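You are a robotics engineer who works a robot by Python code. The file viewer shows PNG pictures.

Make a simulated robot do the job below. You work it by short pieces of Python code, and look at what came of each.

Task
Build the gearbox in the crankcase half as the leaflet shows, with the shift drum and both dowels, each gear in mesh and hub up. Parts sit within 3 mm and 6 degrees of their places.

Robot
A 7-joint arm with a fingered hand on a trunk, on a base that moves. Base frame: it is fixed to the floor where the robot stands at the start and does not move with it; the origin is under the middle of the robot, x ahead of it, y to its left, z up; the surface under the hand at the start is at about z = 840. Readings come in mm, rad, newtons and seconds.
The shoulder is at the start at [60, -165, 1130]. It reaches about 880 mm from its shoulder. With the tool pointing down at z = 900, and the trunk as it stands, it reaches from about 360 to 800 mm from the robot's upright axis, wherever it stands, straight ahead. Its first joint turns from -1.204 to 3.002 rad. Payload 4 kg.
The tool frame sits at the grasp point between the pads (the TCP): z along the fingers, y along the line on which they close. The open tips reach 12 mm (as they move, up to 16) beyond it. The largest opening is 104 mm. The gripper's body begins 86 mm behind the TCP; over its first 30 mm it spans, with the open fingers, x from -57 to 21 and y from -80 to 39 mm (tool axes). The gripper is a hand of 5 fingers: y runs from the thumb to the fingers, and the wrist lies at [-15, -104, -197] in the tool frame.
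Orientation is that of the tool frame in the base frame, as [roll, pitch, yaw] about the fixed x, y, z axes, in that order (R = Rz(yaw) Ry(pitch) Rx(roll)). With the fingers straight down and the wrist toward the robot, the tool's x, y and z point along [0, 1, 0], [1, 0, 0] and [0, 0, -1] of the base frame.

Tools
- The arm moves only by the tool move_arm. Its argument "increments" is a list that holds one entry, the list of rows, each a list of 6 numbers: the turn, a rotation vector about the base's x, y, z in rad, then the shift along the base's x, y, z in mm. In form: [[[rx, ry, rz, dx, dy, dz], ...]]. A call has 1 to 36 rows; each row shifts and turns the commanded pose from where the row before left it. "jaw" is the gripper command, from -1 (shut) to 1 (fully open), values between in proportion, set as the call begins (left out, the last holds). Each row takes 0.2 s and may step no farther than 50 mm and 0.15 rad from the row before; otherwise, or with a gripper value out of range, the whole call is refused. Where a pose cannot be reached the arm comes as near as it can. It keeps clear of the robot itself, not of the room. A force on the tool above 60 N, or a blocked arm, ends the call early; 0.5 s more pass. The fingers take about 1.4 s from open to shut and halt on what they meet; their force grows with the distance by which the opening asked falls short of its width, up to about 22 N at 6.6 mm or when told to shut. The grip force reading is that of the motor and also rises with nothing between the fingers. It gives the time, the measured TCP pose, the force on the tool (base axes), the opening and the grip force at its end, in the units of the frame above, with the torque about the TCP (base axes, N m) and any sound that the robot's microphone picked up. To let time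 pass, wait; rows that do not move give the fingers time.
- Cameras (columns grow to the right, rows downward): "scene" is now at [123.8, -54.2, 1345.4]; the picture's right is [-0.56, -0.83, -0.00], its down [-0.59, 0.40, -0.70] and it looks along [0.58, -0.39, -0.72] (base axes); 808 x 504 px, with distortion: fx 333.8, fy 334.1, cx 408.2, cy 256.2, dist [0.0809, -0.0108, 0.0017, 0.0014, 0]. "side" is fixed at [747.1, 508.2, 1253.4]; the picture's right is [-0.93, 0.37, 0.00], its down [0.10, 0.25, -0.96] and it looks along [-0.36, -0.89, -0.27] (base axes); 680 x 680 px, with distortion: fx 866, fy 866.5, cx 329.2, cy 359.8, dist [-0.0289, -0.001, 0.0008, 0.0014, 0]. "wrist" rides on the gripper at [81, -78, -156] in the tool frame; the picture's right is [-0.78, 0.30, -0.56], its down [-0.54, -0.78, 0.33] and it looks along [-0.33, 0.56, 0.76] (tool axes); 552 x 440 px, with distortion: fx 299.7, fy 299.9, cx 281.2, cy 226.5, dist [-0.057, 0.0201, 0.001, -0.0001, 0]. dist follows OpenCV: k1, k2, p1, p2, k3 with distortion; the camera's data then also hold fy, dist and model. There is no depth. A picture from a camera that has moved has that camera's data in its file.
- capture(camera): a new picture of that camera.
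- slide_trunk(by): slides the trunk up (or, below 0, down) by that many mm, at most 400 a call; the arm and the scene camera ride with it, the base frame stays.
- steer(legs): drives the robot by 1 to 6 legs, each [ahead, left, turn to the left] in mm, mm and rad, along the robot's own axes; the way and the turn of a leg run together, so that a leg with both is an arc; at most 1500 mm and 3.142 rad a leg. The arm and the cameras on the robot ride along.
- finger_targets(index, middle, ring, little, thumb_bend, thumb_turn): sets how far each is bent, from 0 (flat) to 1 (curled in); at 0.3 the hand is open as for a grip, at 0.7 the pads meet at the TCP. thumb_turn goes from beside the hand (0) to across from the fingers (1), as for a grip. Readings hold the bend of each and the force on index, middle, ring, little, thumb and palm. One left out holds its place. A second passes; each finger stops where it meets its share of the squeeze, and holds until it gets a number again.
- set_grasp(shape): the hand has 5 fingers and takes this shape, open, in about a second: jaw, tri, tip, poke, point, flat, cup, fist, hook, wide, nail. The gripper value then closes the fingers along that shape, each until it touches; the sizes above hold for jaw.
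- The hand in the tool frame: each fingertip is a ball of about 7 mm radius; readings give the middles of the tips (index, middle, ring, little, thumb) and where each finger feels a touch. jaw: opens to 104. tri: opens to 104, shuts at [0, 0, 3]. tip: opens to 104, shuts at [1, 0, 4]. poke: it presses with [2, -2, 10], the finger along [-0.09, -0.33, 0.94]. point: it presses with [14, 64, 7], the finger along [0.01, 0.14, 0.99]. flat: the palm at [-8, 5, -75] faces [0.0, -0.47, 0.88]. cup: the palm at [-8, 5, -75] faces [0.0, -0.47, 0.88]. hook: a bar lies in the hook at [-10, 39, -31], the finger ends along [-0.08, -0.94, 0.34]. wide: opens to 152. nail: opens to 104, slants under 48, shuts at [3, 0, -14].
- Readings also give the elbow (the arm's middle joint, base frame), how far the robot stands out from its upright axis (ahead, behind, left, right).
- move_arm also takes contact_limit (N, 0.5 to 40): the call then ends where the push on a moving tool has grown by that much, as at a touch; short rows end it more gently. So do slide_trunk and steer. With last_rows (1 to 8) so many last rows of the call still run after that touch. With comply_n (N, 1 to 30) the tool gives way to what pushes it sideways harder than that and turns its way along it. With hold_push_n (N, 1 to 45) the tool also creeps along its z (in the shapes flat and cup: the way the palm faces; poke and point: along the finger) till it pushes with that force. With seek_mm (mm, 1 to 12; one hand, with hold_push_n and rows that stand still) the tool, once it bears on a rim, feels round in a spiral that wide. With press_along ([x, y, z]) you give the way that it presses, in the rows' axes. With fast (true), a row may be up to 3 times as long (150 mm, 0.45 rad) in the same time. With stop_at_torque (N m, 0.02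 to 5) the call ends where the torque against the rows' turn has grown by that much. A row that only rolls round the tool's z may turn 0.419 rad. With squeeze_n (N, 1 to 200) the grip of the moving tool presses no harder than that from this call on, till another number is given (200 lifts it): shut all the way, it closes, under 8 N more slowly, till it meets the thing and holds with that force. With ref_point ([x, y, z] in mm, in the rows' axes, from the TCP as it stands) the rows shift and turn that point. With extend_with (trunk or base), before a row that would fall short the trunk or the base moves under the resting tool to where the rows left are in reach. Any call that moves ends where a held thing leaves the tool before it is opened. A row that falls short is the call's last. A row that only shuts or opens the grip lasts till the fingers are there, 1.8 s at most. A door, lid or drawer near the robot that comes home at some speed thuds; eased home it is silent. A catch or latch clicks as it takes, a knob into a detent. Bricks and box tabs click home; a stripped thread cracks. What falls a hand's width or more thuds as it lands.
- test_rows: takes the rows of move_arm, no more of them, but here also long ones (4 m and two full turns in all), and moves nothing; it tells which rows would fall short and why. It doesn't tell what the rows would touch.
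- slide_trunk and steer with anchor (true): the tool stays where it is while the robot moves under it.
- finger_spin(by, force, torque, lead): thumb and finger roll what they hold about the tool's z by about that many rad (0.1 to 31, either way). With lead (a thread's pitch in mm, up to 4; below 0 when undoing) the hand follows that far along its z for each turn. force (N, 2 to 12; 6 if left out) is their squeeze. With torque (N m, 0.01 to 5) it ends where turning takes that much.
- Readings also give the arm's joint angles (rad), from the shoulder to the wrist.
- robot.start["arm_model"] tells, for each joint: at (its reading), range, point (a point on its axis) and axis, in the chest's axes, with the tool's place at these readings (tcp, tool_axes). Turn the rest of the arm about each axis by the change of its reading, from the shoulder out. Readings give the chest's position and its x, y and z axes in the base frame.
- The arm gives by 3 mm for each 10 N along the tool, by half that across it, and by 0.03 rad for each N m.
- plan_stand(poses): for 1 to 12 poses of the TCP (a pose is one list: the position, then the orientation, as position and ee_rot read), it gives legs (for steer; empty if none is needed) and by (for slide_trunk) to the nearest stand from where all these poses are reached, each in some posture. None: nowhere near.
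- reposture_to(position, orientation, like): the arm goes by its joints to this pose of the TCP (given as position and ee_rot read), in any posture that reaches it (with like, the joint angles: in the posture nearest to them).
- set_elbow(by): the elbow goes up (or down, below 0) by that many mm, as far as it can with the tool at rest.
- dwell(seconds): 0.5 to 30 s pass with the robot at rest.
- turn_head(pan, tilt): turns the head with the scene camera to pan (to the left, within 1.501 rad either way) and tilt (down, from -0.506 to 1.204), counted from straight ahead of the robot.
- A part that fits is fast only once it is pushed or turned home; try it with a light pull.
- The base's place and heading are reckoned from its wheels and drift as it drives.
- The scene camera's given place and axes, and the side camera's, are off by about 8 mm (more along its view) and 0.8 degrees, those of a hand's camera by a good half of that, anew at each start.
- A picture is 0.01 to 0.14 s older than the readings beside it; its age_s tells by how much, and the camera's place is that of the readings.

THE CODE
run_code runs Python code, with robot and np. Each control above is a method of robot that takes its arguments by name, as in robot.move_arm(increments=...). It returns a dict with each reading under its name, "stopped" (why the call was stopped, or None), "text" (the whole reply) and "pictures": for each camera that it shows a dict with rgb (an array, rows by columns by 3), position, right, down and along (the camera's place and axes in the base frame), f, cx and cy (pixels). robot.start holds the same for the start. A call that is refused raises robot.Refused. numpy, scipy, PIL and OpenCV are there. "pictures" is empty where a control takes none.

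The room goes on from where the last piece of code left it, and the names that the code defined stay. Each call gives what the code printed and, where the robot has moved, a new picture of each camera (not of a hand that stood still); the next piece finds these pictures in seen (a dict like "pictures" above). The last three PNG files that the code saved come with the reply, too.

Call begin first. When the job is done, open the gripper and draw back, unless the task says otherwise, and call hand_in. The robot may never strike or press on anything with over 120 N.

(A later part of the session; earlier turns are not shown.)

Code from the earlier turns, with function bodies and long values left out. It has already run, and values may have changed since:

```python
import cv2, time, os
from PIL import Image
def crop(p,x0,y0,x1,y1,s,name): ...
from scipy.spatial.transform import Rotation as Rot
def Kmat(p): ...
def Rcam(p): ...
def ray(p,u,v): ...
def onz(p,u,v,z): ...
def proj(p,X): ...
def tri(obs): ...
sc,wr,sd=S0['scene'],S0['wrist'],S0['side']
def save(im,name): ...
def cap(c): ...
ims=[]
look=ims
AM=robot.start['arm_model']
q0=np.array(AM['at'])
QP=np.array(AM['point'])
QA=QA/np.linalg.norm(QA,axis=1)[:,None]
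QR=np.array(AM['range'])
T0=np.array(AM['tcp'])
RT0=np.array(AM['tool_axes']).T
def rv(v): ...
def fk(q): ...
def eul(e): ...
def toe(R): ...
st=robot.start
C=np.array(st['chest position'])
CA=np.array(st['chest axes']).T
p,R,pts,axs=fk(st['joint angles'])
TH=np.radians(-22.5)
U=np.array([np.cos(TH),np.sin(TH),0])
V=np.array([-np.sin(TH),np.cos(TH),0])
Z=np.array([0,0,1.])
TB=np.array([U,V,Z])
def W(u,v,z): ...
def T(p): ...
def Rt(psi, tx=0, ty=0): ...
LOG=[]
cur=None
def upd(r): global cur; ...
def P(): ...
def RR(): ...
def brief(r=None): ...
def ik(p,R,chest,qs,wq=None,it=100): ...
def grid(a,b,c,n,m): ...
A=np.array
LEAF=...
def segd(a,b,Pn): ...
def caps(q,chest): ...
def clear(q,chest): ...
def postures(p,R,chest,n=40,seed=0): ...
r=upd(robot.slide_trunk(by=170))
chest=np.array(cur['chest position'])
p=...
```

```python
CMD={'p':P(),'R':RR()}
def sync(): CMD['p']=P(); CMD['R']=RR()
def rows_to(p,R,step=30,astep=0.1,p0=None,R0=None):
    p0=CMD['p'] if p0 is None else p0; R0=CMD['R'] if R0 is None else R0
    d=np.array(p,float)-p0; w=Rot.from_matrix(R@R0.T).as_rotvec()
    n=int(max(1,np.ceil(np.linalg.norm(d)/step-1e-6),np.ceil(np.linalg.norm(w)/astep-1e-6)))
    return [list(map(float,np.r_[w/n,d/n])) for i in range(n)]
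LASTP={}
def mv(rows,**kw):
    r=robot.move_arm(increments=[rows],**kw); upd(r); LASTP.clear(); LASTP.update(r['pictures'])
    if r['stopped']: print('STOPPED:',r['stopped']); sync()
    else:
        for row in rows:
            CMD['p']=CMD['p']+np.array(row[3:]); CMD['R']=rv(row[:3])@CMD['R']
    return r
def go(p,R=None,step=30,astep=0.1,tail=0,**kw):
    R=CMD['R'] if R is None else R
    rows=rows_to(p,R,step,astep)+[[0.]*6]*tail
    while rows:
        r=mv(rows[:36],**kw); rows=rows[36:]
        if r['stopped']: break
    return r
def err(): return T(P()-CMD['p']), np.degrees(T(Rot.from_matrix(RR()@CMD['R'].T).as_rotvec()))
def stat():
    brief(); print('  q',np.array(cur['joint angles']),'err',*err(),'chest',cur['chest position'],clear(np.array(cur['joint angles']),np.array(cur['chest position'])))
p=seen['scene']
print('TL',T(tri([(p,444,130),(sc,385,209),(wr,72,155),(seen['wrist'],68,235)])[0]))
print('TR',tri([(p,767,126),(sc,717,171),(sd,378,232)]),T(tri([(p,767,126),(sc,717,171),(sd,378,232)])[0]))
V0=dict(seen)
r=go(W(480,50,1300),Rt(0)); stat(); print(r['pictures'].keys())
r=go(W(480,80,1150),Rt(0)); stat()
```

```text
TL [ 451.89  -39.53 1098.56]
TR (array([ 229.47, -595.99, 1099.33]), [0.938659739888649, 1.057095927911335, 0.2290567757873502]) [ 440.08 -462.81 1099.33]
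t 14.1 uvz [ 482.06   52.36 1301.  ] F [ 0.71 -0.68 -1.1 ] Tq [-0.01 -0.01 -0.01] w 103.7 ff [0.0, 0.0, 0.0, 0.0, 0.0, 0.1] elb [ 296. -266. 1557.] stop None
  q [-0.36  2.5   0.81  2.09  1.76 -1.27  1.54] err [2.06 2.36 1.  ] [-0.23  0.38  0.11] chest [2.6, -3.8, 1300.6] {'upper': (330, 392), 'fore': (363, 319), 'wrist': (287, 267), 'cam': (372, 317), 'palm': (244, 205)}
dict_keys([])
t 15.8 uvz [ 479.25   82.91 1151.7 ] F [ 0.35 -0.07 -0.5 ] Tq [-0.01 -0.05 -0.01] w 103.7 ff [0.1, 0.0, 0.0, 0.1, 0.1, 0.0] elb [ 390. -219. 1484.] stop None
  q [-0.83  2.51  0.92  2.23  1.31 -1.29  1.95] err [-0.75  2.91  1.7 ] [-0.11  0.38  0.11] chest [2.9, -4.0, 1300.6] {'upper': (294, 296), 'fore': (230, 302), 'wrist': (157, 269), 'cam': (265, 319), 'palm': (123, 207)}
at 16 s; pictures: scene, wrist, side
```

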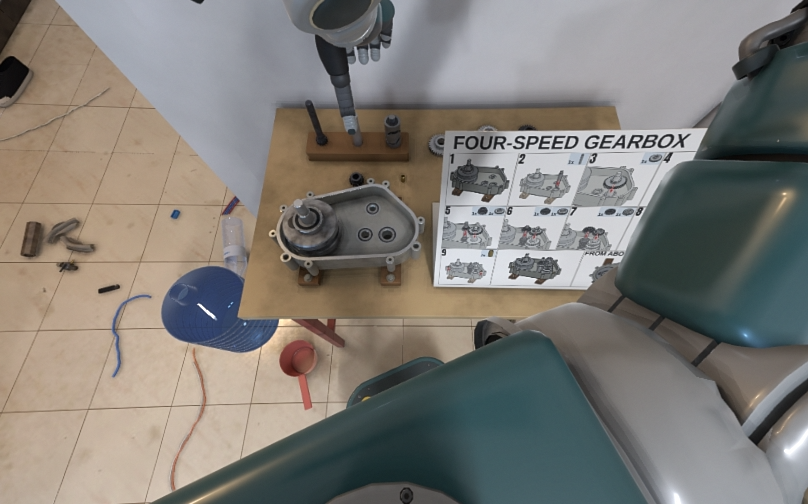

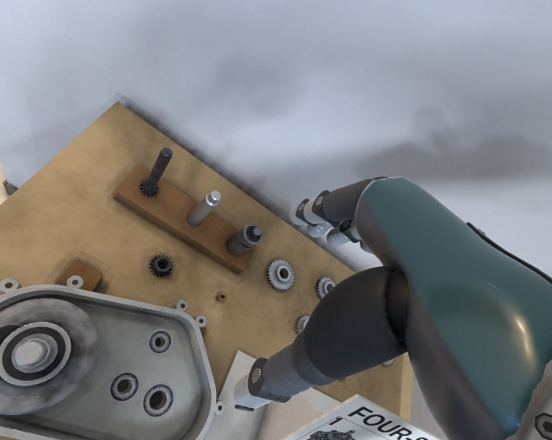

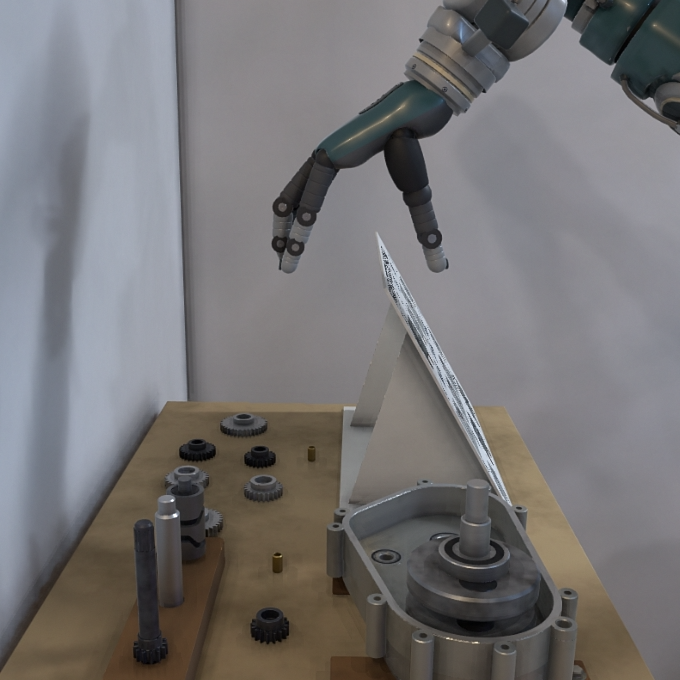

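```python
def snap(cams=('wrist','side','scene')):
    out={}
    for c in cams:
        out[c]=cap(c); out[c]['st']=cur
    return out
SH={}
rowsA=[];rowsB=[]
for sh in ['tri','tip','nail']:
    upd(robot.set_grasp(shape=sh))
    for j in [1,0.3,0,-0.4,-0.7]:
        mv([[0.]*6]*4,jaw=j)
        print(sh,j,cur['grip_width'],cur['bend'],cur['fingertips'])
        if j in(0,-0.7):
            s=snap(('wrist','side')); SH[sh,j]=s
            (rowsA if j==0 else rowsB).append(np.vstack([s['wrist']['rgb'][140:440,200:552],s['side']['rgb'][0:300,200:552]]))
save(np.vstack([np.hstack(rowsA),np.hstack(rowsB)]),'a.png')
```

```text
tri 1 102.1 [0.31, 0.3, 0.95, 0.96, 0.3, 0.97] [[8.6, 57.4, 2.6], [-8.7, 59.5, 3.3], [-24.8, -7.0, -54.9], [-35.9, -9.0, -61.2], [-0.6, -60.3, 2.2]]
tri 0.3 67.7 [0.44, 0.44, 0.95, 0.96, 0.44, 0.99] [[9.4, 40.0, 3.9], [-9.3, 41.3, 4.5], [-24.5, -5.9, -55.6], [-36.0, -8.5, -62.3], [0.3, -42.0, 2.9]]
tri 0 52.2 [0.5, 0.5, 0.95, 0.96, 0.5, 1.0] [[8.3, 32.3, 4.0], [-8.7, 33.5, 4.5], [-24.5, -5.9, -55.6], [-36.0, -8.5, -62.3], [0.7, -33.5, 2.6]]
tri -0.4 31.5 [0.58, 0.58, 0.95, 0.96, 0.58, 1.0] [[8.9, 23.0, 3.9], [-8.6, 21.6, 3.4], [-24.6, -6.3, -54.5], [-37.1, -8.5, -61.7], [0.5, -23.9, 3.6]]
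tri -0.7 15.8 [0.64, 0.64, 0.95, 0.96, 0.64, 1.0] [[9.0, 15.5, 4.3], [-8.5, 14.9, 4.2], [-24.6, -6.3, -54.5], [-36.4, -9.2, -61.9], [-0.2, -15.9, 3.2]]
tip 1 97.4 [0.31, 0.93, 0.95, 0.96, 0.33, 0.97] [[0.0, 56.9, 3.0], [-8.6, -2.8, -46.9], [-24.6, -6.3, -54.5], [-36.4, -9.2, -61.9], [0.3, -59.8, 1.8]]
tip 0.3 66.4 [0.44, 0.93, 0.95, 0.96, 0.44, 1.0] [[-0.6, 41.3, 4.4], [-8.8, -4.6, -46.9], [-24.6, -6.3, -54.5], [-37.1, -7.8, -61.2], [0.4, -40.7, 2.3]]
tip 0 51.6 [0.5, 0.93, 0.95, 0.96, 0.51, 1.0] [[-0.1, 33.2, 4.3], [-8.8, -4.6, -46.9], [-24.6, -6.3, -54.5], [-35.5, -7.7, -62.1], [0.1, -34.5, 2.7]]
tip -0.4 29.6 [0.58, 0.93, 0.95, 0.96, 0.59, 1.0] [[0.3, 22.1, 3.6], [-8.8, -4.6, -46.9], [-24.6, -6.3, -54.5], [-36.6, -8.5, -61.9], [-0.1, -22.8, 3.0]]
tip -0.7 16.0 [0.64, 0.93, 0.95, 0.96, 0.65, 1.0] [[1.4, 15.2, 4.0], [-8.8, -4.6, -46.9], [-24.6, -6.3, -54.5], [-36.6, -8.5, -61.9], [0.1, -15.4, 3.3]]
nail 1 103.0 [0.3, 0.93, 0.95, 0.96, 0.31, 0.97] [[-0.1, 58.7, 3.0], [-8.8, -4.6, -46.9], [-24.6, -6.3, -54.5], [-36.6, -8.5, -61.9], [0.4, -59.7, 2.1]]
nail 0.3 68.6 [0.45, 0.93, 0.95, 0.96, 0.4, 1.0] [[0.7, 40.9, 1.2], [-8.8, -4.6, -46.9], [-24.6, -6.3, -54.5], [-36.3, -8.4, -61.2], [-1.1, -42.1, 0.1]]
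nail 0 51.6 [0.56, 0.93, 0.95, 0.96, 0.38, 1.0] [[0.3, 32.8, -11.0], [-8.8, -4.6, -46.9], [-24.6, -6.3, -54.5], [-36.3, -8.4, -61.2], [-0.7, -33.2, -11.9]]
nail -0.4 31.8 [0.7, 0.93, 0.95, 0.96, 0.5, 1.0] [[1.8, 23.1, -14.2], [-8.8, -4.6, -46.9], [-24.6, -6.3, -54.5], [-36.1, -8.3, -62.7], [1.9, -23.0, -15.6]]
nail -0.7 15.2 [0.73, 0.93, 0.95, 0.96, 0.5, 1.0] [[3.6, 15.0, -14.8], [-8.8, -4.6, -46.9], [-24.6, -6.3, -54.5], [-36.3, -7.8, -62.4], [2.8, -15.7, -15.3]]
at 43 s; pictures: scene, wrist, side, a.png
```

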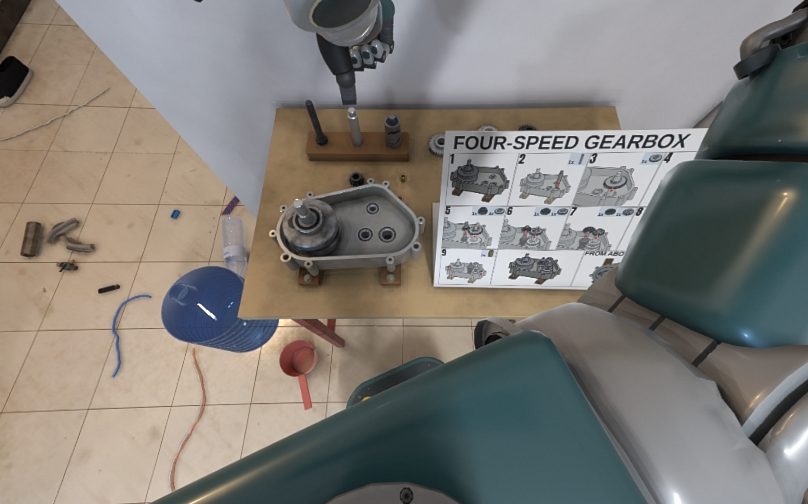

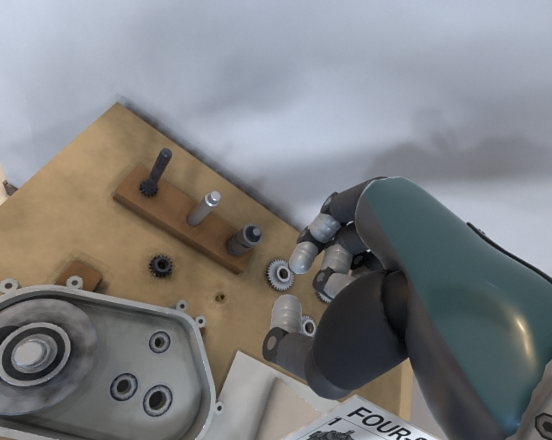

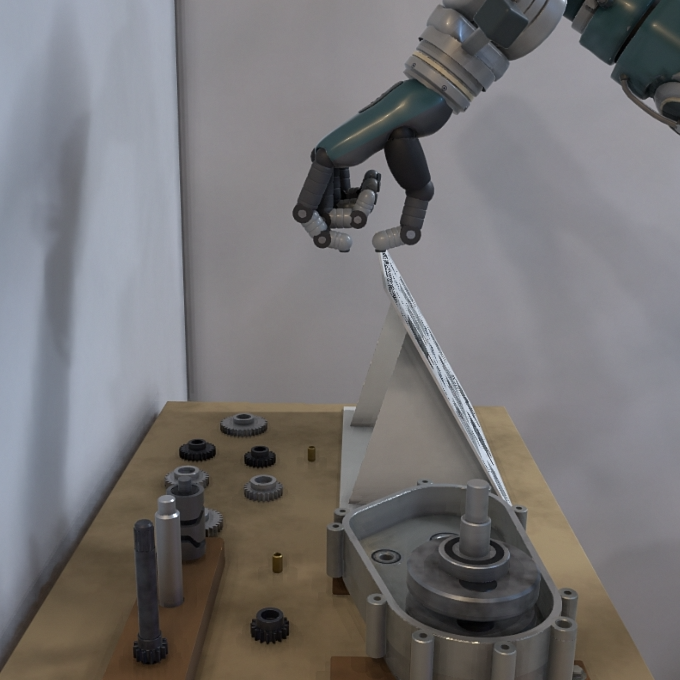

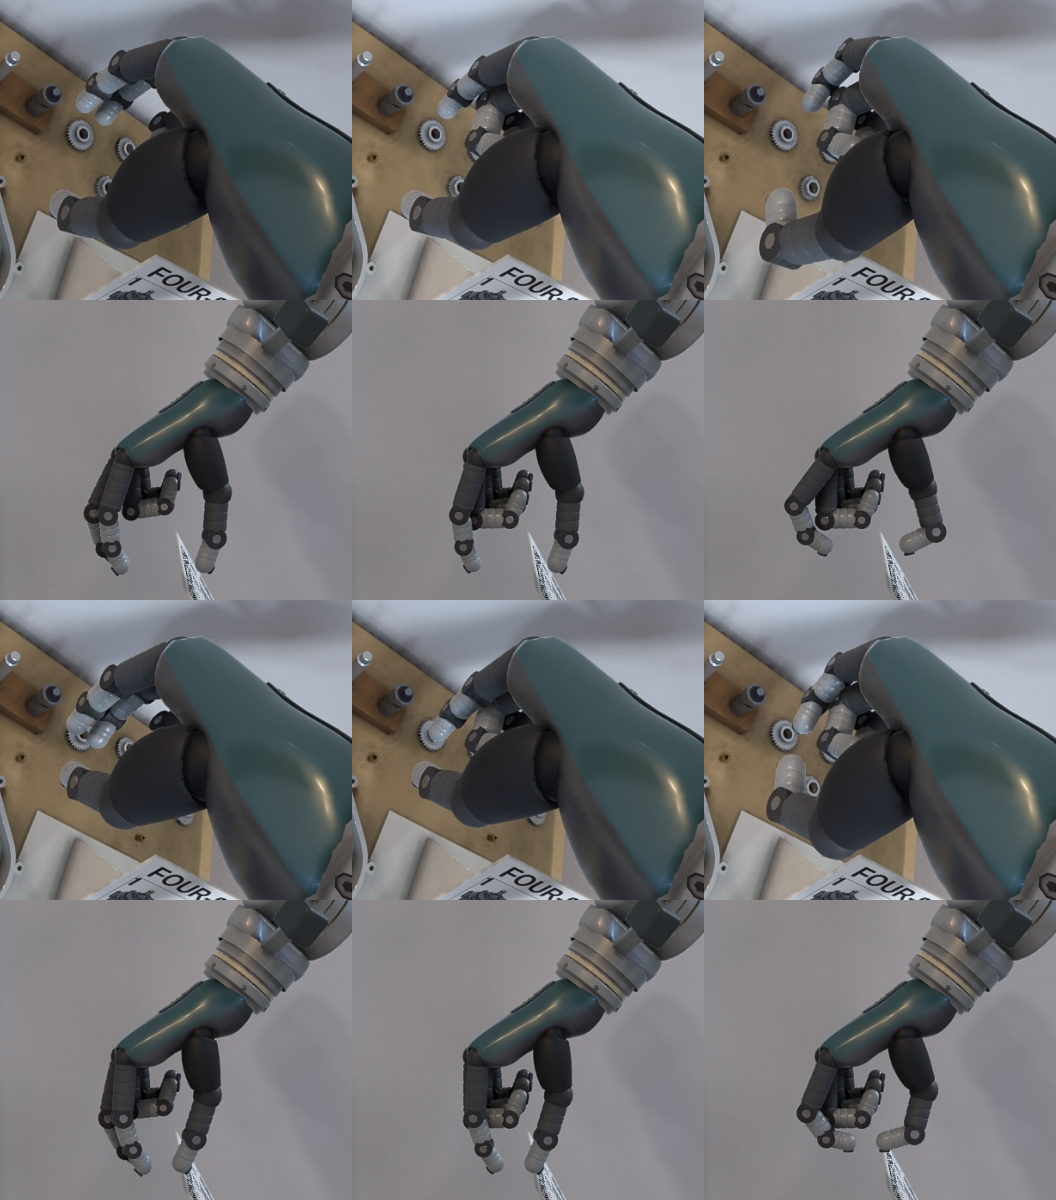

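```python
LEAF=np.vstack([grid(A([296,-35,840.]),A([453,-38,1100.]),A([284,-460,840.]),30,45),grid(A([296,-35,848.]),A([490,-38,848.]),A([284,-460,848.]),15,40),
               grid(A([485,-110,848.]),A([420,-110,1030.]),A([475,-400,848.]),18,30)])
def minclear(q,chest):
    c=clear(q,chest); k=min(c,key=lambda n:min(c[n])); return min(c[k]),k
def predict(p,R,step=30):
    q=np.array(cur['joint angles']); chest=np.array(cur['chest position']); pp=CMD['p'].copy(); Rr=CMD['R'].copy(); worst=(999,''); emax=0
    for row in rows_to(p,R,step,0.1):
        pp=pp+row[3:]; Rr=rv(row[:3])@Rr
        q,e=ik(pp,Rr,chest,q); emax=max(emax,e); worst=min(worst,minclear(q,chest))
    return worst,emax,q
def sgo(p,R=None,margin=15,chunk=6,step=30,**kw):
    R=CMD['R'] if R is None else R
    while True:
        w,e,q=predict(p,R)
        if w[0]<margin or e>1:
            print('NOT GOING: predicted',w,'ik err',round(e,1),q); return None
        rows=rows_to(p,R,step,0.1)
        n=len(rows) if w[0]>80 else chunk
        r=mv(rows[:min(n,36)],**kw)
        if r['stopped'] or len(rows)<=min(n,36): return r
upd(robot.set_grasp(shape='tri')); mv([[0.]*6]*3,jaw=-0.6)
VIEWS=[]
def view(tag='',cams=('wrist',)):
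    upd(robot.dwell(seconds=0.5))
    for c in cams:
        p=cap(c); p['st']=cur; p['cam']=c; p['tag']=tag; VIEWS.append(p)
    return VIEWS[-len(cams)]
for (u,v,z,psi,tx,ty) in [(480,80,1150,0,0,0),(440,40,1060,0,-15,0),(470,100,1060,-30,-15,0),(470,100,1060,-60,-10,-10),(560,100,1060,-60,-10,-10),(600,90,1060,-20,-15,-10),(600,60,1060,20,-15,-10)]:
    r=sgo(W(u,v,z),Rt(psi,tx,ty))
    if r is None: continue
    view('survey'); stat()
def sheet(ps,name,cols=3,s=1):
    ims=[(p['rgb'] if isinstance(p,dict) else p) for p in ps]
    if s!=1: ims=[cv2.resize(i,None,fx=s,fy=s,interpolation=cv2.INTER_CUBIC) for i in ims]
    h=max(i.shape[0] for i in ims); w=max(i.shape[1] for i in ims); rws=(len(ims)+cols-1)//cols
    o=np.zeros((rws*h,cols*w,3),np.uint8)
    for k,i in enumerate(ims): o[k//cols*h:k//cols*h+i.shape[0],k%cols*w:k%cols*w+i.shape[1]]=i
    save(o,name)
sheet(VIEWS,'a.png')
```

```text
t 46.9 uvz [ 478.66   84.08 1152.4 ] F [ 0.26 -0.11  0.2 ] Tq [-0.02  0.04  0.03] w 19.9 ff [0.0, 0.1, 0.0, 0.0, 0.0, 0.1] elb [ 386. -221. 1482.] stop None
  q [-0.82  2.51  0.92  2.23  1.31 -1.29  1.94] err [-1.34  4.08  2.4 ] [-0.11  0.38  0.11] chest [3.1, -3.8, 1300.6] {'upper': (290, 297), 'fore': (231, 303), 'wrist': (159, 268), 'cam': (267, 318), 'palm': (127, 206)}
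NOT GOING: predicted (30, 'palm') ik err 30.4 [-1.12  2.54  0.78  2.48  0.68 -1.64  2.46]
NOT GOING: predicted (71, 'palm') ik err 133.1 [-1.12  2.54  1.02  2.15  1.19 -1.84  2.73]
NOT GOING: predicted (78, 'palm') ik err 154.5 [-1.12  2.54  1.05  1.8   1.68 -1.88  2.8 ]
NOT GOING: predicted (49, 'cam') ik err 171.9 [-1.12  2.54  1.    1.55  1.57 -1.83  2.53]
NOT GOING: predicted (74, 'palm') ik err 113.1 [-1.12  2.54  0.92  1.81  1.03 -1.59  2.12]
t 49.2 uvz [ 598.9   63.2 1060.4] F [-0.71  0.14  0.  ] Tq [-0.01 -0.01 -0.03] w 19.9 ff [0.1, 0.0, 0.0, 0.0, 0.0, 0.0] elb [ 422. -227. 1416.] stop None
  q [-1.06  2.45  0.68  2.07  0.56 -1.03  1.79] err [-1.1  3.2  0.4] [-0.16  0.02  0.21] chest [3.1, -1.9, 1301.0] {'upper': (247, 265), 'fore': (90, 247), 'wrist': (75, 178), 'cam': (139, 267), 'palm': (93, 106)}
at 49 s; pictures: scene, wrist, side, a.png
```

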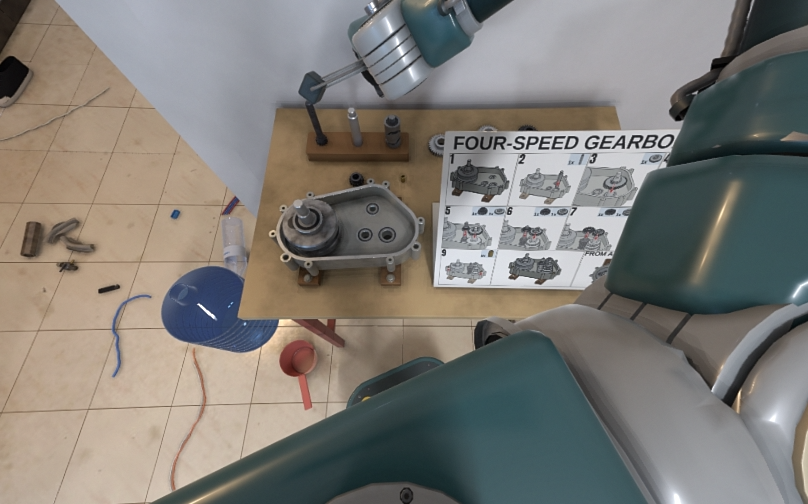

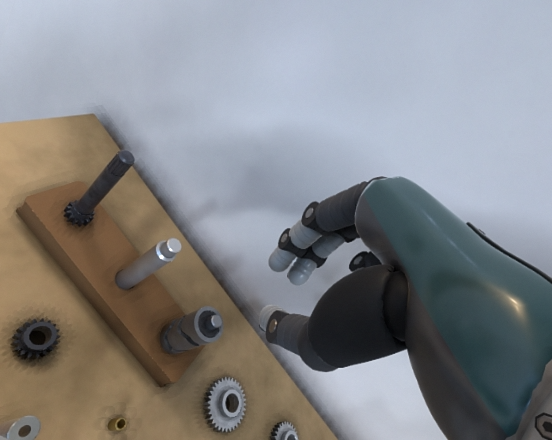

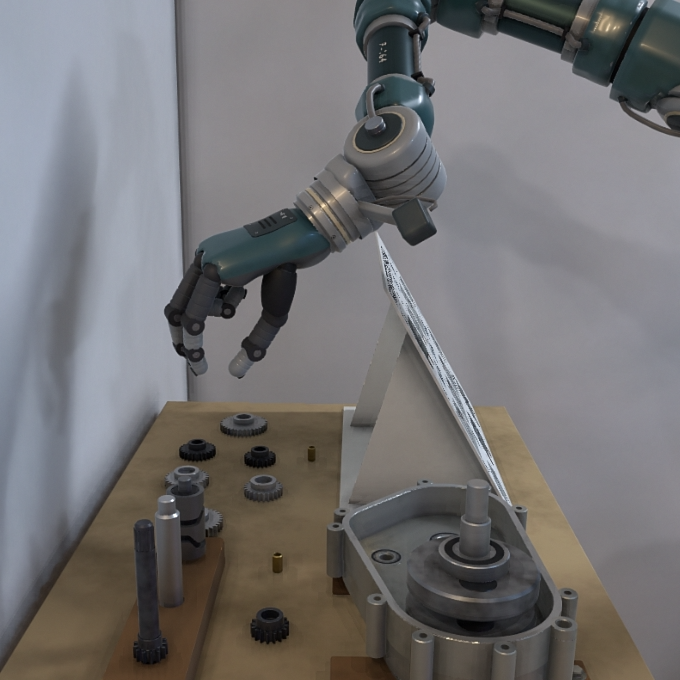

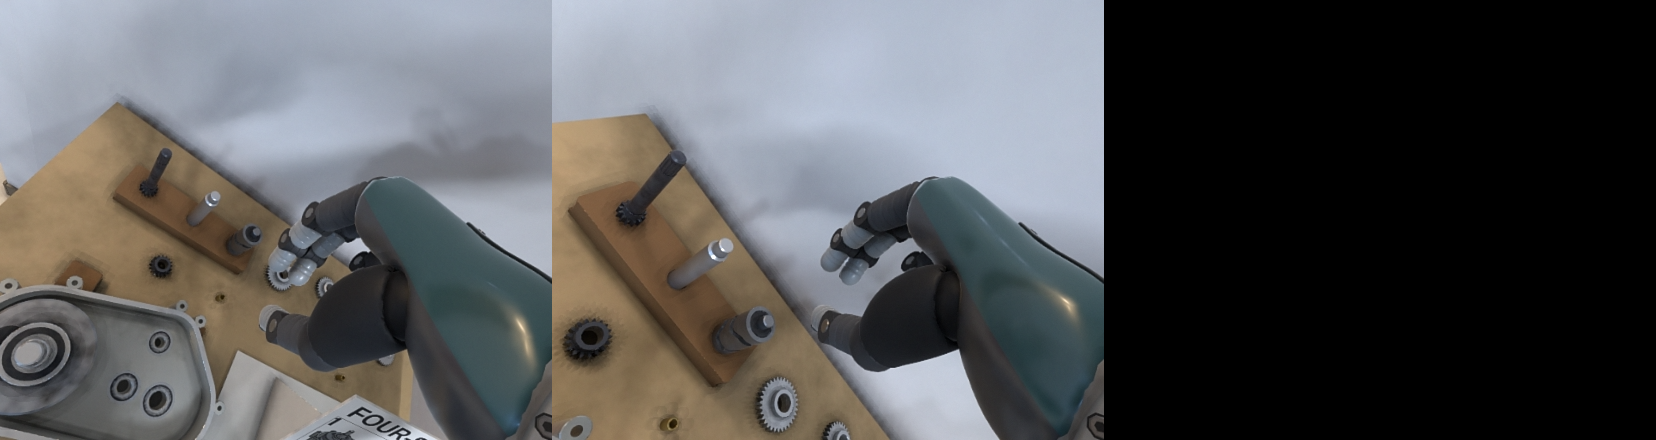

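```python
SHO=QP[1].copy(); WT=RT0.T@(QP[5]-T0); OFF=np.array([1.6,-4,-1])
print('wrist in tool',WT)
def swivel(q):
    _,_,pts,_=fk(q); n=pts[5]-pts[1]; n/=np.linalg.norm(n); e=pts[3]-pts[1]; e-=n*(e@n)
    up=Z-n*(n@Z); up/=np.linalg.norm(up); rt=np.cross(n,up)
    return np.degrees(np.arctan2(e@rt,e@up))   # 0 = elbow up, 90 = elbow out to the right
def sub1(k,a,b):
    a=a-k*(k@a); b=b-k*(k@b); return np.arctan2(k@np.cross(a,b),a@b)
def sub2(k1,k2,p,q):
    # rot(k1,t1) rot(k2,t2) p = q
    c=k1@k2; al=(c*(k2@p)-k1@q)/(c*c-1); be=(c*(k1@q)-k2@p)/(c*c-1); n=np.cross(k1,k2)
    g2=(p@p-al*al-be*be-2*al*be*c)/(n@n)
    if g2<-1e-6: return []
    out=[]
    for s in (1,-1):
        z=al*k1+be*k2+s*np.sqrt(max(g2,0))*n
        out.append((sub1(k1,z,q),sub1(k2,p,z)))
    return out
def sph(ks,R):
    out=[]
    for t1,t2 in sub2(ks[0],ks[1],ks[2],R@ks[2]):
        R3=(rv(ks[0]*t1)@rv(ks[1]*t2)).T@R; a=np.cross(ks[2],ks[1]); out.append(np.array([t1,t2,sub1(ks[2],a,R3@a)]))
    return out
_q4=np.linspace(0.3,2.6,400); _w4=np.array([rv(QA[3]*(a-q0[3]))@(QP[5]-QP[3])+QP[3]-SHO for a in _q4]); _d4=np.linalg.norm(_w4,axis=1)
def wrapq(q,i):
    mid=QR[i].mean(axis=-1); return (q-mid+np.pi)%(2*np.pi)-np.pi+mid
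def aik(p,R,chest,sw):
    w=np.array(p)+R@WT-chest-OFF-SHO; d=np.linalg.norm(w)
    if d>_d4.max() or d<_d4.min(): return []
    q4=np.interp(d,_d4[::-1],_q4[::-1]); R4=rv(QA[3]*(q4-q0[3])); w0=R4@(QP[5]-QP[3])+QP[3]-SHO
    n0=w0/np.linalg.norm(w0); e0=QP[3]-SHO; e0=e0-n0*(e0@n0); e0/=np.linalg.norm(e0)
    n=w/d; up=Z-n*(n@Z); up/=np.linalg.norm(up); rt=np.cross(n,up); e=np.cos(np.radians(sw))*up+np.sin(np.radians(sw))*rt
    Rs=np.array([n,e,np.cross(n,e)]).T@np.array([n0,e0,np.cross(n0,e0)])
    out=[]
    for a in sph(QA[:3],Rs):
        for b in sph(QA[4:],(Rs@R4).T@R@RT0.T):
            q=np.r_[a+q0[:3],q4,b+q0[4:]]; q=wrapq(q,slice(0,7)); out.append(q)
    return out
def lim(q): return np.minimum(q-QR[:,0],QR[:,1]-q).min()
q=np.array(cur['joint angles']); print(swivel(q),aik(P(),RR(),np.array(cur['chest position']),swivel(q)))
def feas(p,R,chest,mc=15):
    o={}
    for sw in range(-40,130,10):
        for q in aik(p,R,chest,sw):
            if lim(q)>0.08:
                c=minclear(q,chest)[0]
                if c>=mc: o.setdefault(('A' if q[1]>1.57 else 'B')+('n' if q[5]<0 else 'p'),[]).append((sw,c))
    return {k:(v[0][0],v[-1][0],max(x[1] for x in v)) for k,v in o.items()}
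for cz in [1130,1220,1300,1400]:
    ch=np.array([2,-4,cz]); print('chest',cz)
    for name,p,psi in [('case lo',W(400,63,890),0),('case lo',W(400,63,890),-25),('case hi',W(400,63,1030),0),('in lo',W(400,110,900),0),('rack',W(632,204,960),0),('gF',W(621,-361,850),-70),('gD',W(670,-272,850),-45),('gE',W(590,-249,850),-60),('gA',W(636,-70,850),-30),('dow2',W(528,-262,850),-90)]:
        print('  ',name,psi,feas(p,Rt(psi),ch,0))
```

```text
wrist in tool [ -15.02 -104.38 -197.28]
53.47210220379778 [array([ 2.08,  0.7 , -2.47,  2.07,  0.56, -1.03,  1.8 ]), array([ 2.08,  0.7 , -2.47,  2.07, -2.58,  1.03, -1.34]), array([-1.06,  2.44,  0.67,  2.07,  0.56, -1.03,  1.8 ]), array([-1.06,  2.44,  0.67,  2.07, -2.58,  1.03, -1.34])]
chest 1130
   case lo 0 {}
   case lo -25 {'Bn': (40, 70, 42), 'Bp': (40, 70, 42)}
   case hi 0 {'Bn': (30, 80, 47), 'Bp': (30, 80, 47), 'An': (60, 70, 46), 'Ap': (60, 70, 46)}
   in lo 0 {'Bn': (30, 80, 88), 'Bp': (30, 80, 88)}
   rack 0 {'Bn': (40, 80, 56), 'Bp': (40, 80, 56)}
   gF -70 {'Bn': (-40, -40, 21), 'Bp': (-40, -30, 25), 'An': (10, 30, 19), 'Ap': (10, 30, 19)}
   gD -45 {'Bn': (-40, -30, 28), 'Bp': (-40, -40, 23), 'An': (20, 40, 25), 'Ap': (20, 40, 25)}
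   gE -60 {}
   gA -30 {}
   dow2 -90 {}
chest 1220
   case lo 0 {'Bn': (50, 80, 41), 'Bp': (50, 80, 41)}
   case lo -25 {'Bn': (50, 80, 42), 'Bp': (50, 80, 42)}
   case hi 0 {}
   in lo 0 {'Bn': (50, 80, 88), 'Bp': (50, 80, 88)}
   rack 0 {'Bn': (40, 90, 56), 'Bp': (40, 90, 56)}
   gF -70 {'Bp': (-40, -40, 35), 'An': (10, 40, 32), 'Ap': (10, 40, 32)}
   gD -45 {'Bn': (-40, -40, 36), 'Bp': (-40, -40, 36)}
   gE -60 {'An': (20, 20, 2), 'Ap': (20, 20, 2)}
   gA -30 {'Bn': (60, 60, 0), 'Bp': (60, 60, 0)}
   dow2 -90 {}
chest 1300
   case lo 0 {'Bn': (60, 120, 41), 'Bp': (60, 80, 41)}
   case lo -25 {'Bn': (60, 90, 42), 'Bp': (60, 90, 42)}
   case hi 0 {}
   in lo 0 {'Bn': (50, 120, 88), 'Bp': (50, 90, 88)}
   rack 0 {'Bn': (40, 110, 56), 'Bp': (40, 110, 56)}
   gF -70 {'Bn': (50, 50, 9), 'Bp': (50, 50, 9)}
   gD -45 {'Bn': (50, 60, 23), 'Bp': (50, 60, 23)}
   gE -60 {}
   gA -30 {'Bn': (50, 60, 11), 'Bp': (50, 60, 11)}
   dow2 -90 {}
chest 1400
   case lo 0 {'Bn': (60, 120, 41), 'Bp': (60, 60, 41)}
   case lo -25 {'Bn': (60, 120, 42), 'Bp': (60, 90, 42)}
   case hi 0 {'Bn': (60, 120, 47), 'Bp': (60, 90, 47)}
   in lo 0 {'Bn': (60, 120, 88), 'Bp': (60, 80, 88)}
   rack 0 {'Bn': (50, 120, 56), 'Bp': (50, 110, 56)}
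   gF -70 {'Bn': (30, 60, 29), 'Bp': (30, 60, 29)}
   gD -45 {'Bn': (40, 70, 36), 'Bp': (40, 70, 36)}
   gE -60 {'Bn': (40, 40, 1), 'Bp': (40, 40, 1)}
   gA -30 {'Bn': (50, 60, 11), 'Bp': (50, 60, 11)}
   dow2 -90 {}
at 49 s; pictures: none, as the robot has not moved
```

```python
def caps(q,chest):
    pp,Rr,pts,axs=fk(q); o=chest+OFF; pts=pts+o; pp=pp+o
    h=lambda v: pp+Rr@np.array(v,float)
    return [('upper',pts[1],pts[3],55),('fore',pts[3],pts[5],40),('w6',pts[5]-axs[5]*20,pts[5]+axs[5]*20,46),('wrist',pts[5],h([-15,-62,-140]),40),('cam',h([84,-82,-162]),h([70,-90,-175]),22),('palm',h([-17,-35,-115]),h([-17,20,-70]),42)]
def drawcaps(p,q,chest):
    im=p['rgb'].copy()
    for n,a,b,r in caps(q,chest):
        for t in np.linspace(0,1,5):
            c=a+(b-a)*t; d=c-p['position']; 
            if d@p['along']<50: continue
            d/=np.linalg.norm(d); e1=np.cross(d,Z); e1/=np.linalg.norm(e1); e2=np.cross(d,e1)
            an=np.linspace(0,2*np.pi,30)[:,None]; pts=proj(p,c+r*(np.cos(an)*e1+np.sin(an)*e2))
            if np.abs(pts).max()<3000: cv2.polylines(im,[pts.astype(np.int32)],True,(255,255,0),1)
    return im
q=np.array(cur['joint angles']); ch=np.array(cur['chest position'])
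upd(robot.turn_head(pan=-0.6,tilt=0.35)); s=cap('scene')
sheet([drawcaps(seen['side'],q,ch),drawcaps(s,q,ch),s['rgb'],drawcaps(sd,np.array(robot.start['joint angles']),C)],'a.png',cols=2)
upd(robot.turn_head(pan=1.5,tilt=1.2)); s1=cap('scene')
upd(robot.turn_head(pan=-1.5,tilt=1.2)); s2=cap('scene')
upd(robot.turn_head(pan=0,tilt=1.2)); s3=cap('scene')
sheet([s1,s2,s3],'b.png',cols=2)
```

```text
at 58 s; pictures: scene, wrist, side, a.png, b.png
```

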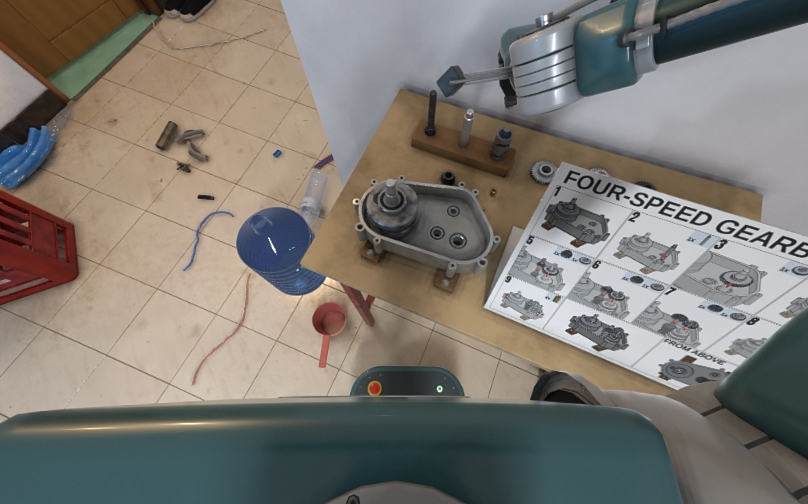

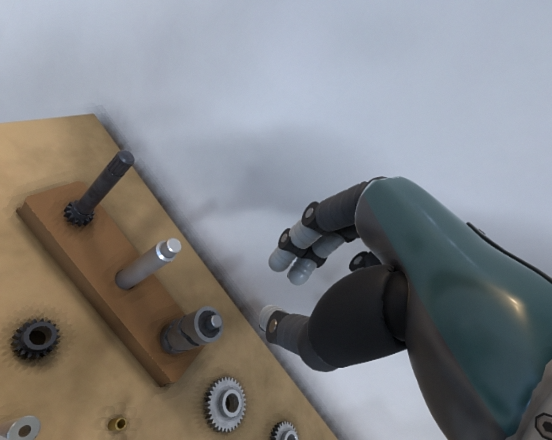

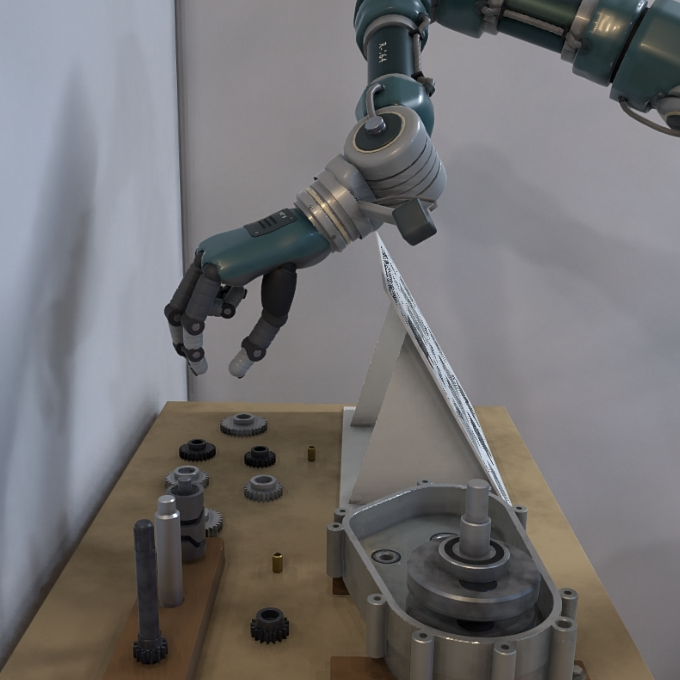

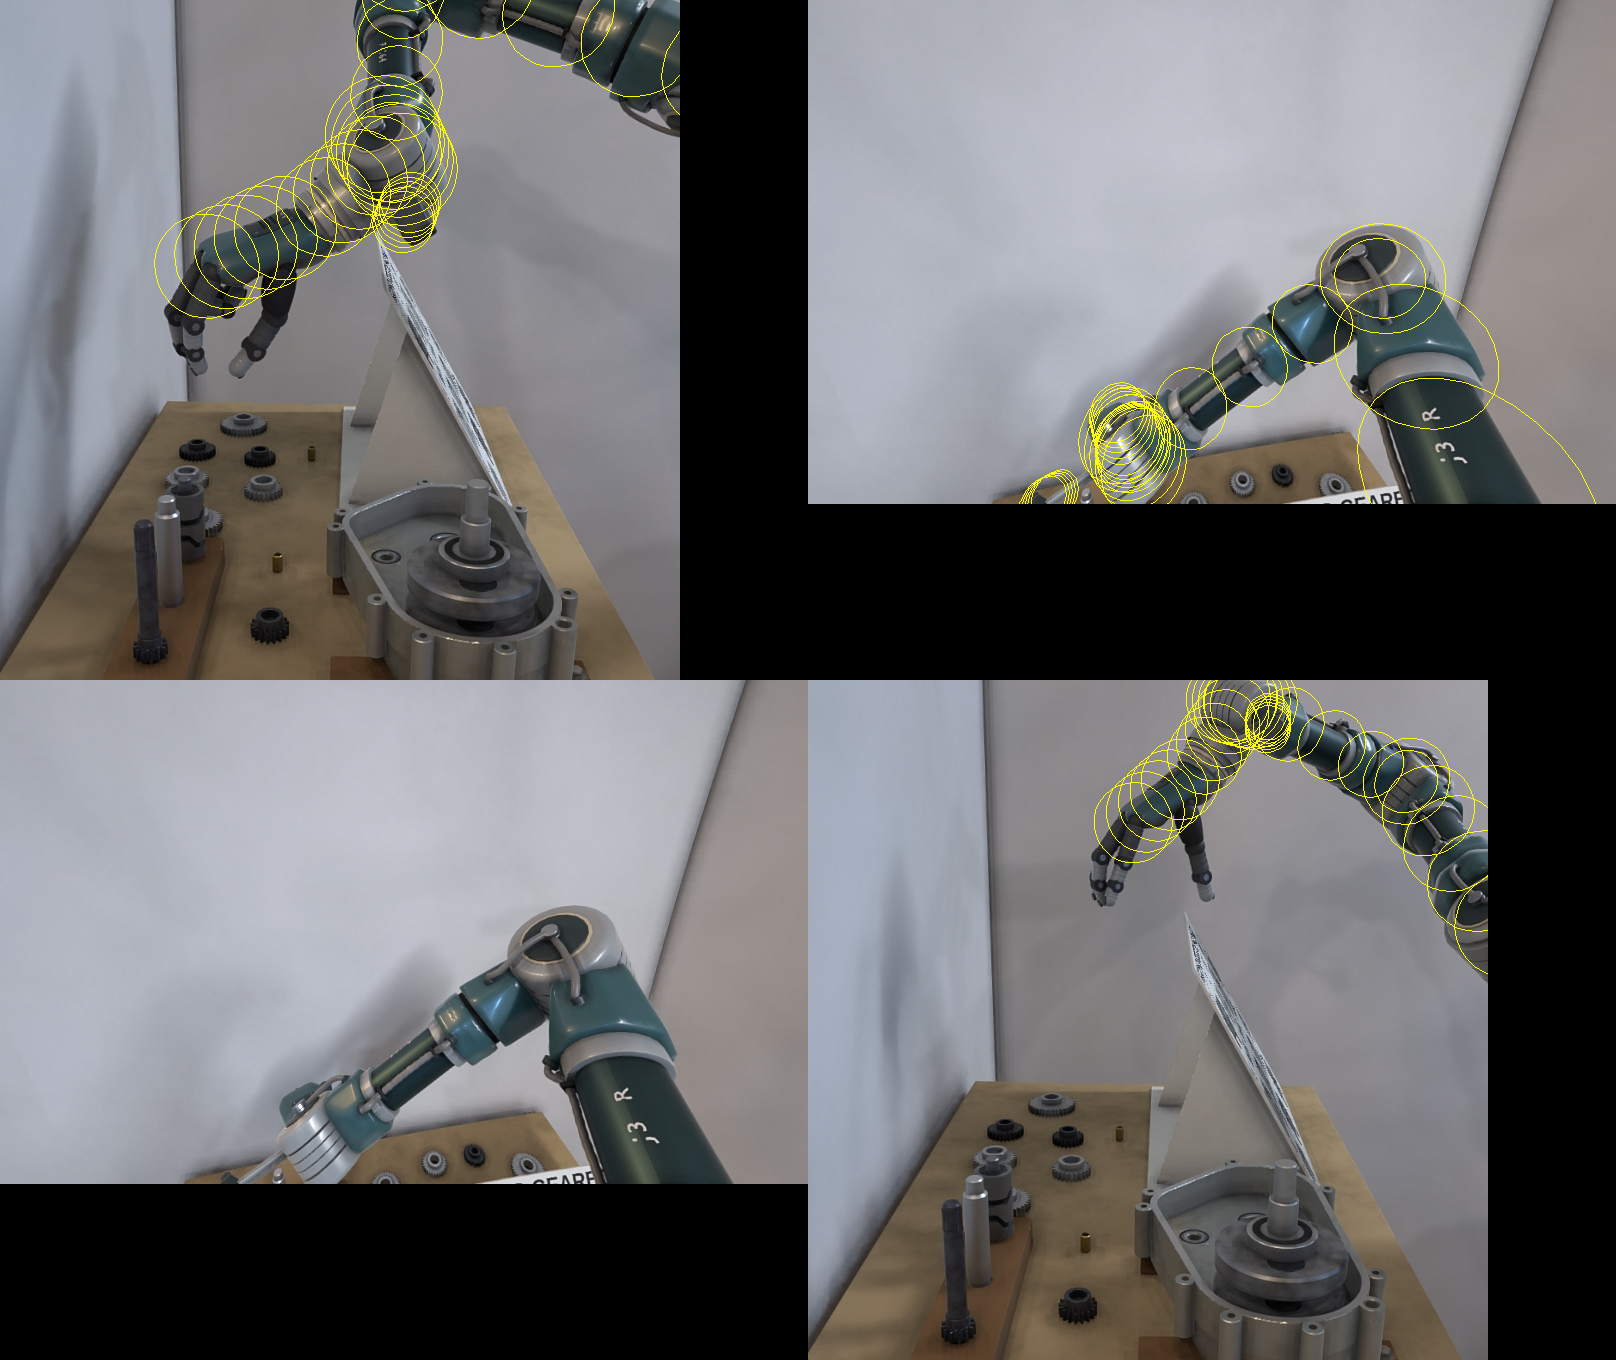

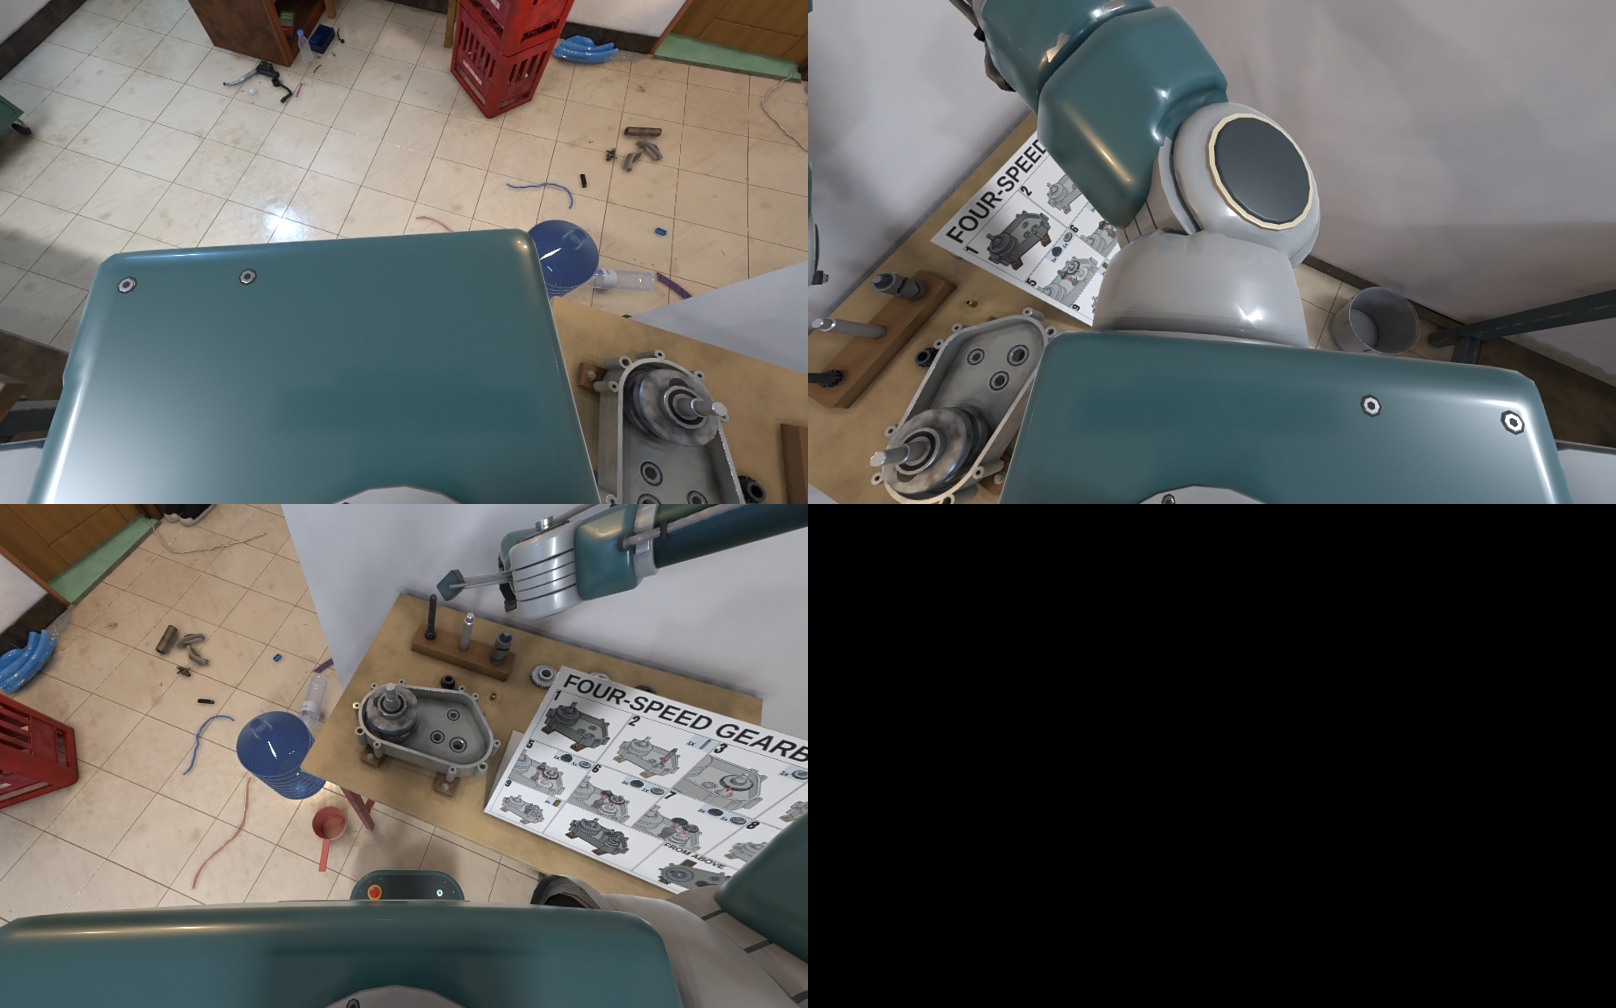

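```python
for s in LOG[::6]:
    pp,Rr,_,_=fk(s['joint angles']); CA_=np.array(s['chest axes']).T
    print(np.array(s['position'])-(s['chest position']+CA_@pp), np.degrees(Rot.from_matrix(eul(s['ee_rot'])@(CA_@Rr).T).as_rotvec()), s['chest position'], s['robot x, y, heading'])
from scipy.spatial import cKDTree
def Rz(a): return np.array([[np.cos(a),-np.sin(a),0],[np.sin(a),np.cos(a),0],[0,0,1.]])
def rv(v):
    v=np.asarray(v,float); a=np.sqrt(v@v)
    if a<1e-12: return np.eye(3)
    k=v/a; K=np.array([[0,-k[2],k[1]],[k[2],0,-k[0]],[-k[1],k[0],0]]); return np.eye(3)+np.sin(a)*K+(1-np.cos(a))*K@K
LT=cKDTree(LEAF)
def clear2(q,chest,Rc):
    out={}
    for n,a,b,r in caps(q,np.zeros(3)):
        a=T(chest+Rc@a);b=T(chest+Rc@b); m=max(2,int(np.linalg.norm(a-b)/12))
        out[n]=(round(LT.query(np.linspace(a,b,m))[0].min()-r),round(750-max(a[0],b[0])-r))
    return out
def best(p,R,chest,Rc,sws=range(-30,100,10),skip=('palm',)):
    o=[]
    for sw in sws:
        for q in aik(Rc.T@(p-chest),Rc.T@R,np.zeros(3),sw):
            if lim(q)>0.08:
                c=clear2(q,chest,Rc); o.append((min(min(v) for k,v in c.items() if k not in skip),sw,('A' if q[1]>1.57 else 'B')+('n' if q[5]<0 else 'p'),q))
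    return o
t0=time.time()
for ub,vb,hd in [(0,0,0),(0,0,-22),(0,0,-45),(0,0,-70),(0,0,20),(0,0,40),(0,100,0),(0,100,-22),(0,100,-45),(0,-100,-22),(0,-100,20),(0,-150,0)]:
    res={}
    for name,p,psis in [('gF',W(621,-361,852),[-90,-60]),('gE',W(590,-249,852),[-120,-90]),('gC',W(578,-154,852),[-120,-90]),('gD',W(670,-272,852),[-45]),('d2',W(528,-262,852),[-150,-120])]:
        b=(-99,)
        for cz in [1200,1300,1400]:
            for psi in psis:
                for o in best(p,Rt(psi),W(ub,vb,cz),Rz(np.radians(hd)),range(-20,70,10)): b=max(b,(o[0],o[1],o[2],cz,psi))
        res[name]=b
    print(ub,vb,hd,res)
print(time.time()-t0)
```

```text
[ 1.29 -3.82 -1.77] [0.09 0.07 0.05] [-0.4, -4.3, 1129.8] [1.1, 0.1, -0.0]
[ 0.41 -2.56 -2.  ] [ 0.19 -0.    0.09] [3.1, -3.8, 1300.6] [1.1, 0.1, -0.0]
[-0.09 -1.96 -0.6 ] [ 0.19 -0.    0.09] [3.1, -3.8, 1300.6] [1.1, 0.1, -0.0]
[-0.09 -1.96 -0.6 ] [ 0.19 -0.    0.09] [3.1, -3.8, 1300.6] [1.1, 0.1, -0.0]
[-0.09 -1.96 -0.6 ] [ 0.19 -0.    0.09] [3.1, -3.8, 1300.6] [1.1, 0.1, -0.0]
[ 0.88 -5.72 -1.9 ] [0.21 0.08 0.05] [3.1, -2.0, 1301.0] [1.1, 0.1, -0.0]
0 0 0 {'gF': (32, 10, 'Ap', 1200, -60), 'gE': (47, 40, 'Bn', 1400, -90), 'gC': (42, 40, 'Bp', 1400, -90), 'gD': (48, 20, 'Ap', 1200, -45), 'd2': (59, 40, 'Bp', 1400, -150)}
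0 0 -22 {'gF': (23, 40, 'Bp', 1300, -90), 'gE': (24, 50, 'Bp', 1300, -120), 'gC': (31, 50, 'Bp', 1300, -120), 'gD': (27, 40, 'Bp', 1400, -45), 'd2': (27, 50, 'Bp', 1300, -150)}
0 0 -45 {'gF': (-16, 40, 'Bp', 1200, -90), 'gE': (-9, 50, 'Bp', 1300, -90), 'gC': (-13, 40, 'Bp', 1200, -90), 'gD': (-9, 40, 'Bp', 1200, -45), 'd2': (-10, 50, 'Bp', 1300, -120)}
0 0 -70 {'gF': (-99,), 'gE': (-99,), 'gC': (-99,), 'gD': (-99,), 'd2': (-99,)}
0 0 20 {'gF': (48, 0, 'Ap', 1300, -60), 'gE': (54, 30, 'Bp', 1400, -90), 'gC': (51, 40, 'Bp', 1400, -90), 'gD': (57, 30, 'Bp', 1400, -45), 'd2': (81, -10, 'Ap', 1200, -150)}
0 0 40 {'gF': (54, -20, 'Bp', 1300, -60), 'gE': (54, 30, 'Bp', 1400, -90), 'gC': (59, 10, 'Ap', 1300, -90), 'gD': (57, 30, 'Bp', 1400, -45), 'd2': (87, 0, 'Bp', 1400, -150)}
0 100 0 {'gF': (31, -10, 'Ap', 1200, -60), 'gE': (43, 10, 'Ap', 1200, -90), 'gC': (37, 40, 'Bp', 1400, -90), 'gD': (49, 0, 'Ap', 1200, -45), 'd2': (57, 10, 'Ap', 1200, -150)}
0 100 -22 {'gF': (16, 40, 'Bp', 1300, -90), 'gE': (24, 40, 'Bp', 1300, -120), 'gC': (29, 50, 'Bp', 1300, -120), 'gD': (18, 40, 'Bp', 1300, -45), 'd2': (25, 40, 'Bp', 1300, -150)}
0 100 -45 {'gF': (-24, 40, 'Bp', 1300, -60), 'gE': (-13, 50, 'Bp', 1300, -90), 'gC': (-12, 50, 'Bp', 1300, -90), 'gD': (-19, 40, 'Bp', 1200, -45), 'd2': (-16, 50, 'Bp', 1300, -120)}
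0 -100 -22 {'gF': (23, 50, 'Bp', 1400, -90), 'gE': (25, 50, 'Bp', 1300, -90), 'gC': (22, 40, 'Bp', 1200, -120), 'gD': (28, 50, 'Bp', 1300, -45), 'd2': (33, 50, 'Bp', 1300, -150)}
0 -100 20 {'gF': (49, 20, 'Ap', 1300, -60), 'gE': (54, 50, 'Bp', 1400, -90), 'gC': (54, 40, 'Bp', 1400, -90), 'gD': (57, 50, 'Bp', 1400, -45), 'd2': (83, 0, 'Ap', 1200, -150)}
0 -150 0 {'gF': (40, 40, 'Bp', 1400, -60), 'gE': (51, 40, 'Bp', 1400, -90), 'gC': (40, 50, 'Bp', 1300, -90), 'gD': (57, 40, 'Bp', 1400, -45), 'd2': (68, 40, 'Bp', 1400, -150)}
10.536904096603394
at 58 s; pictures: none, as the robot has not moved
```

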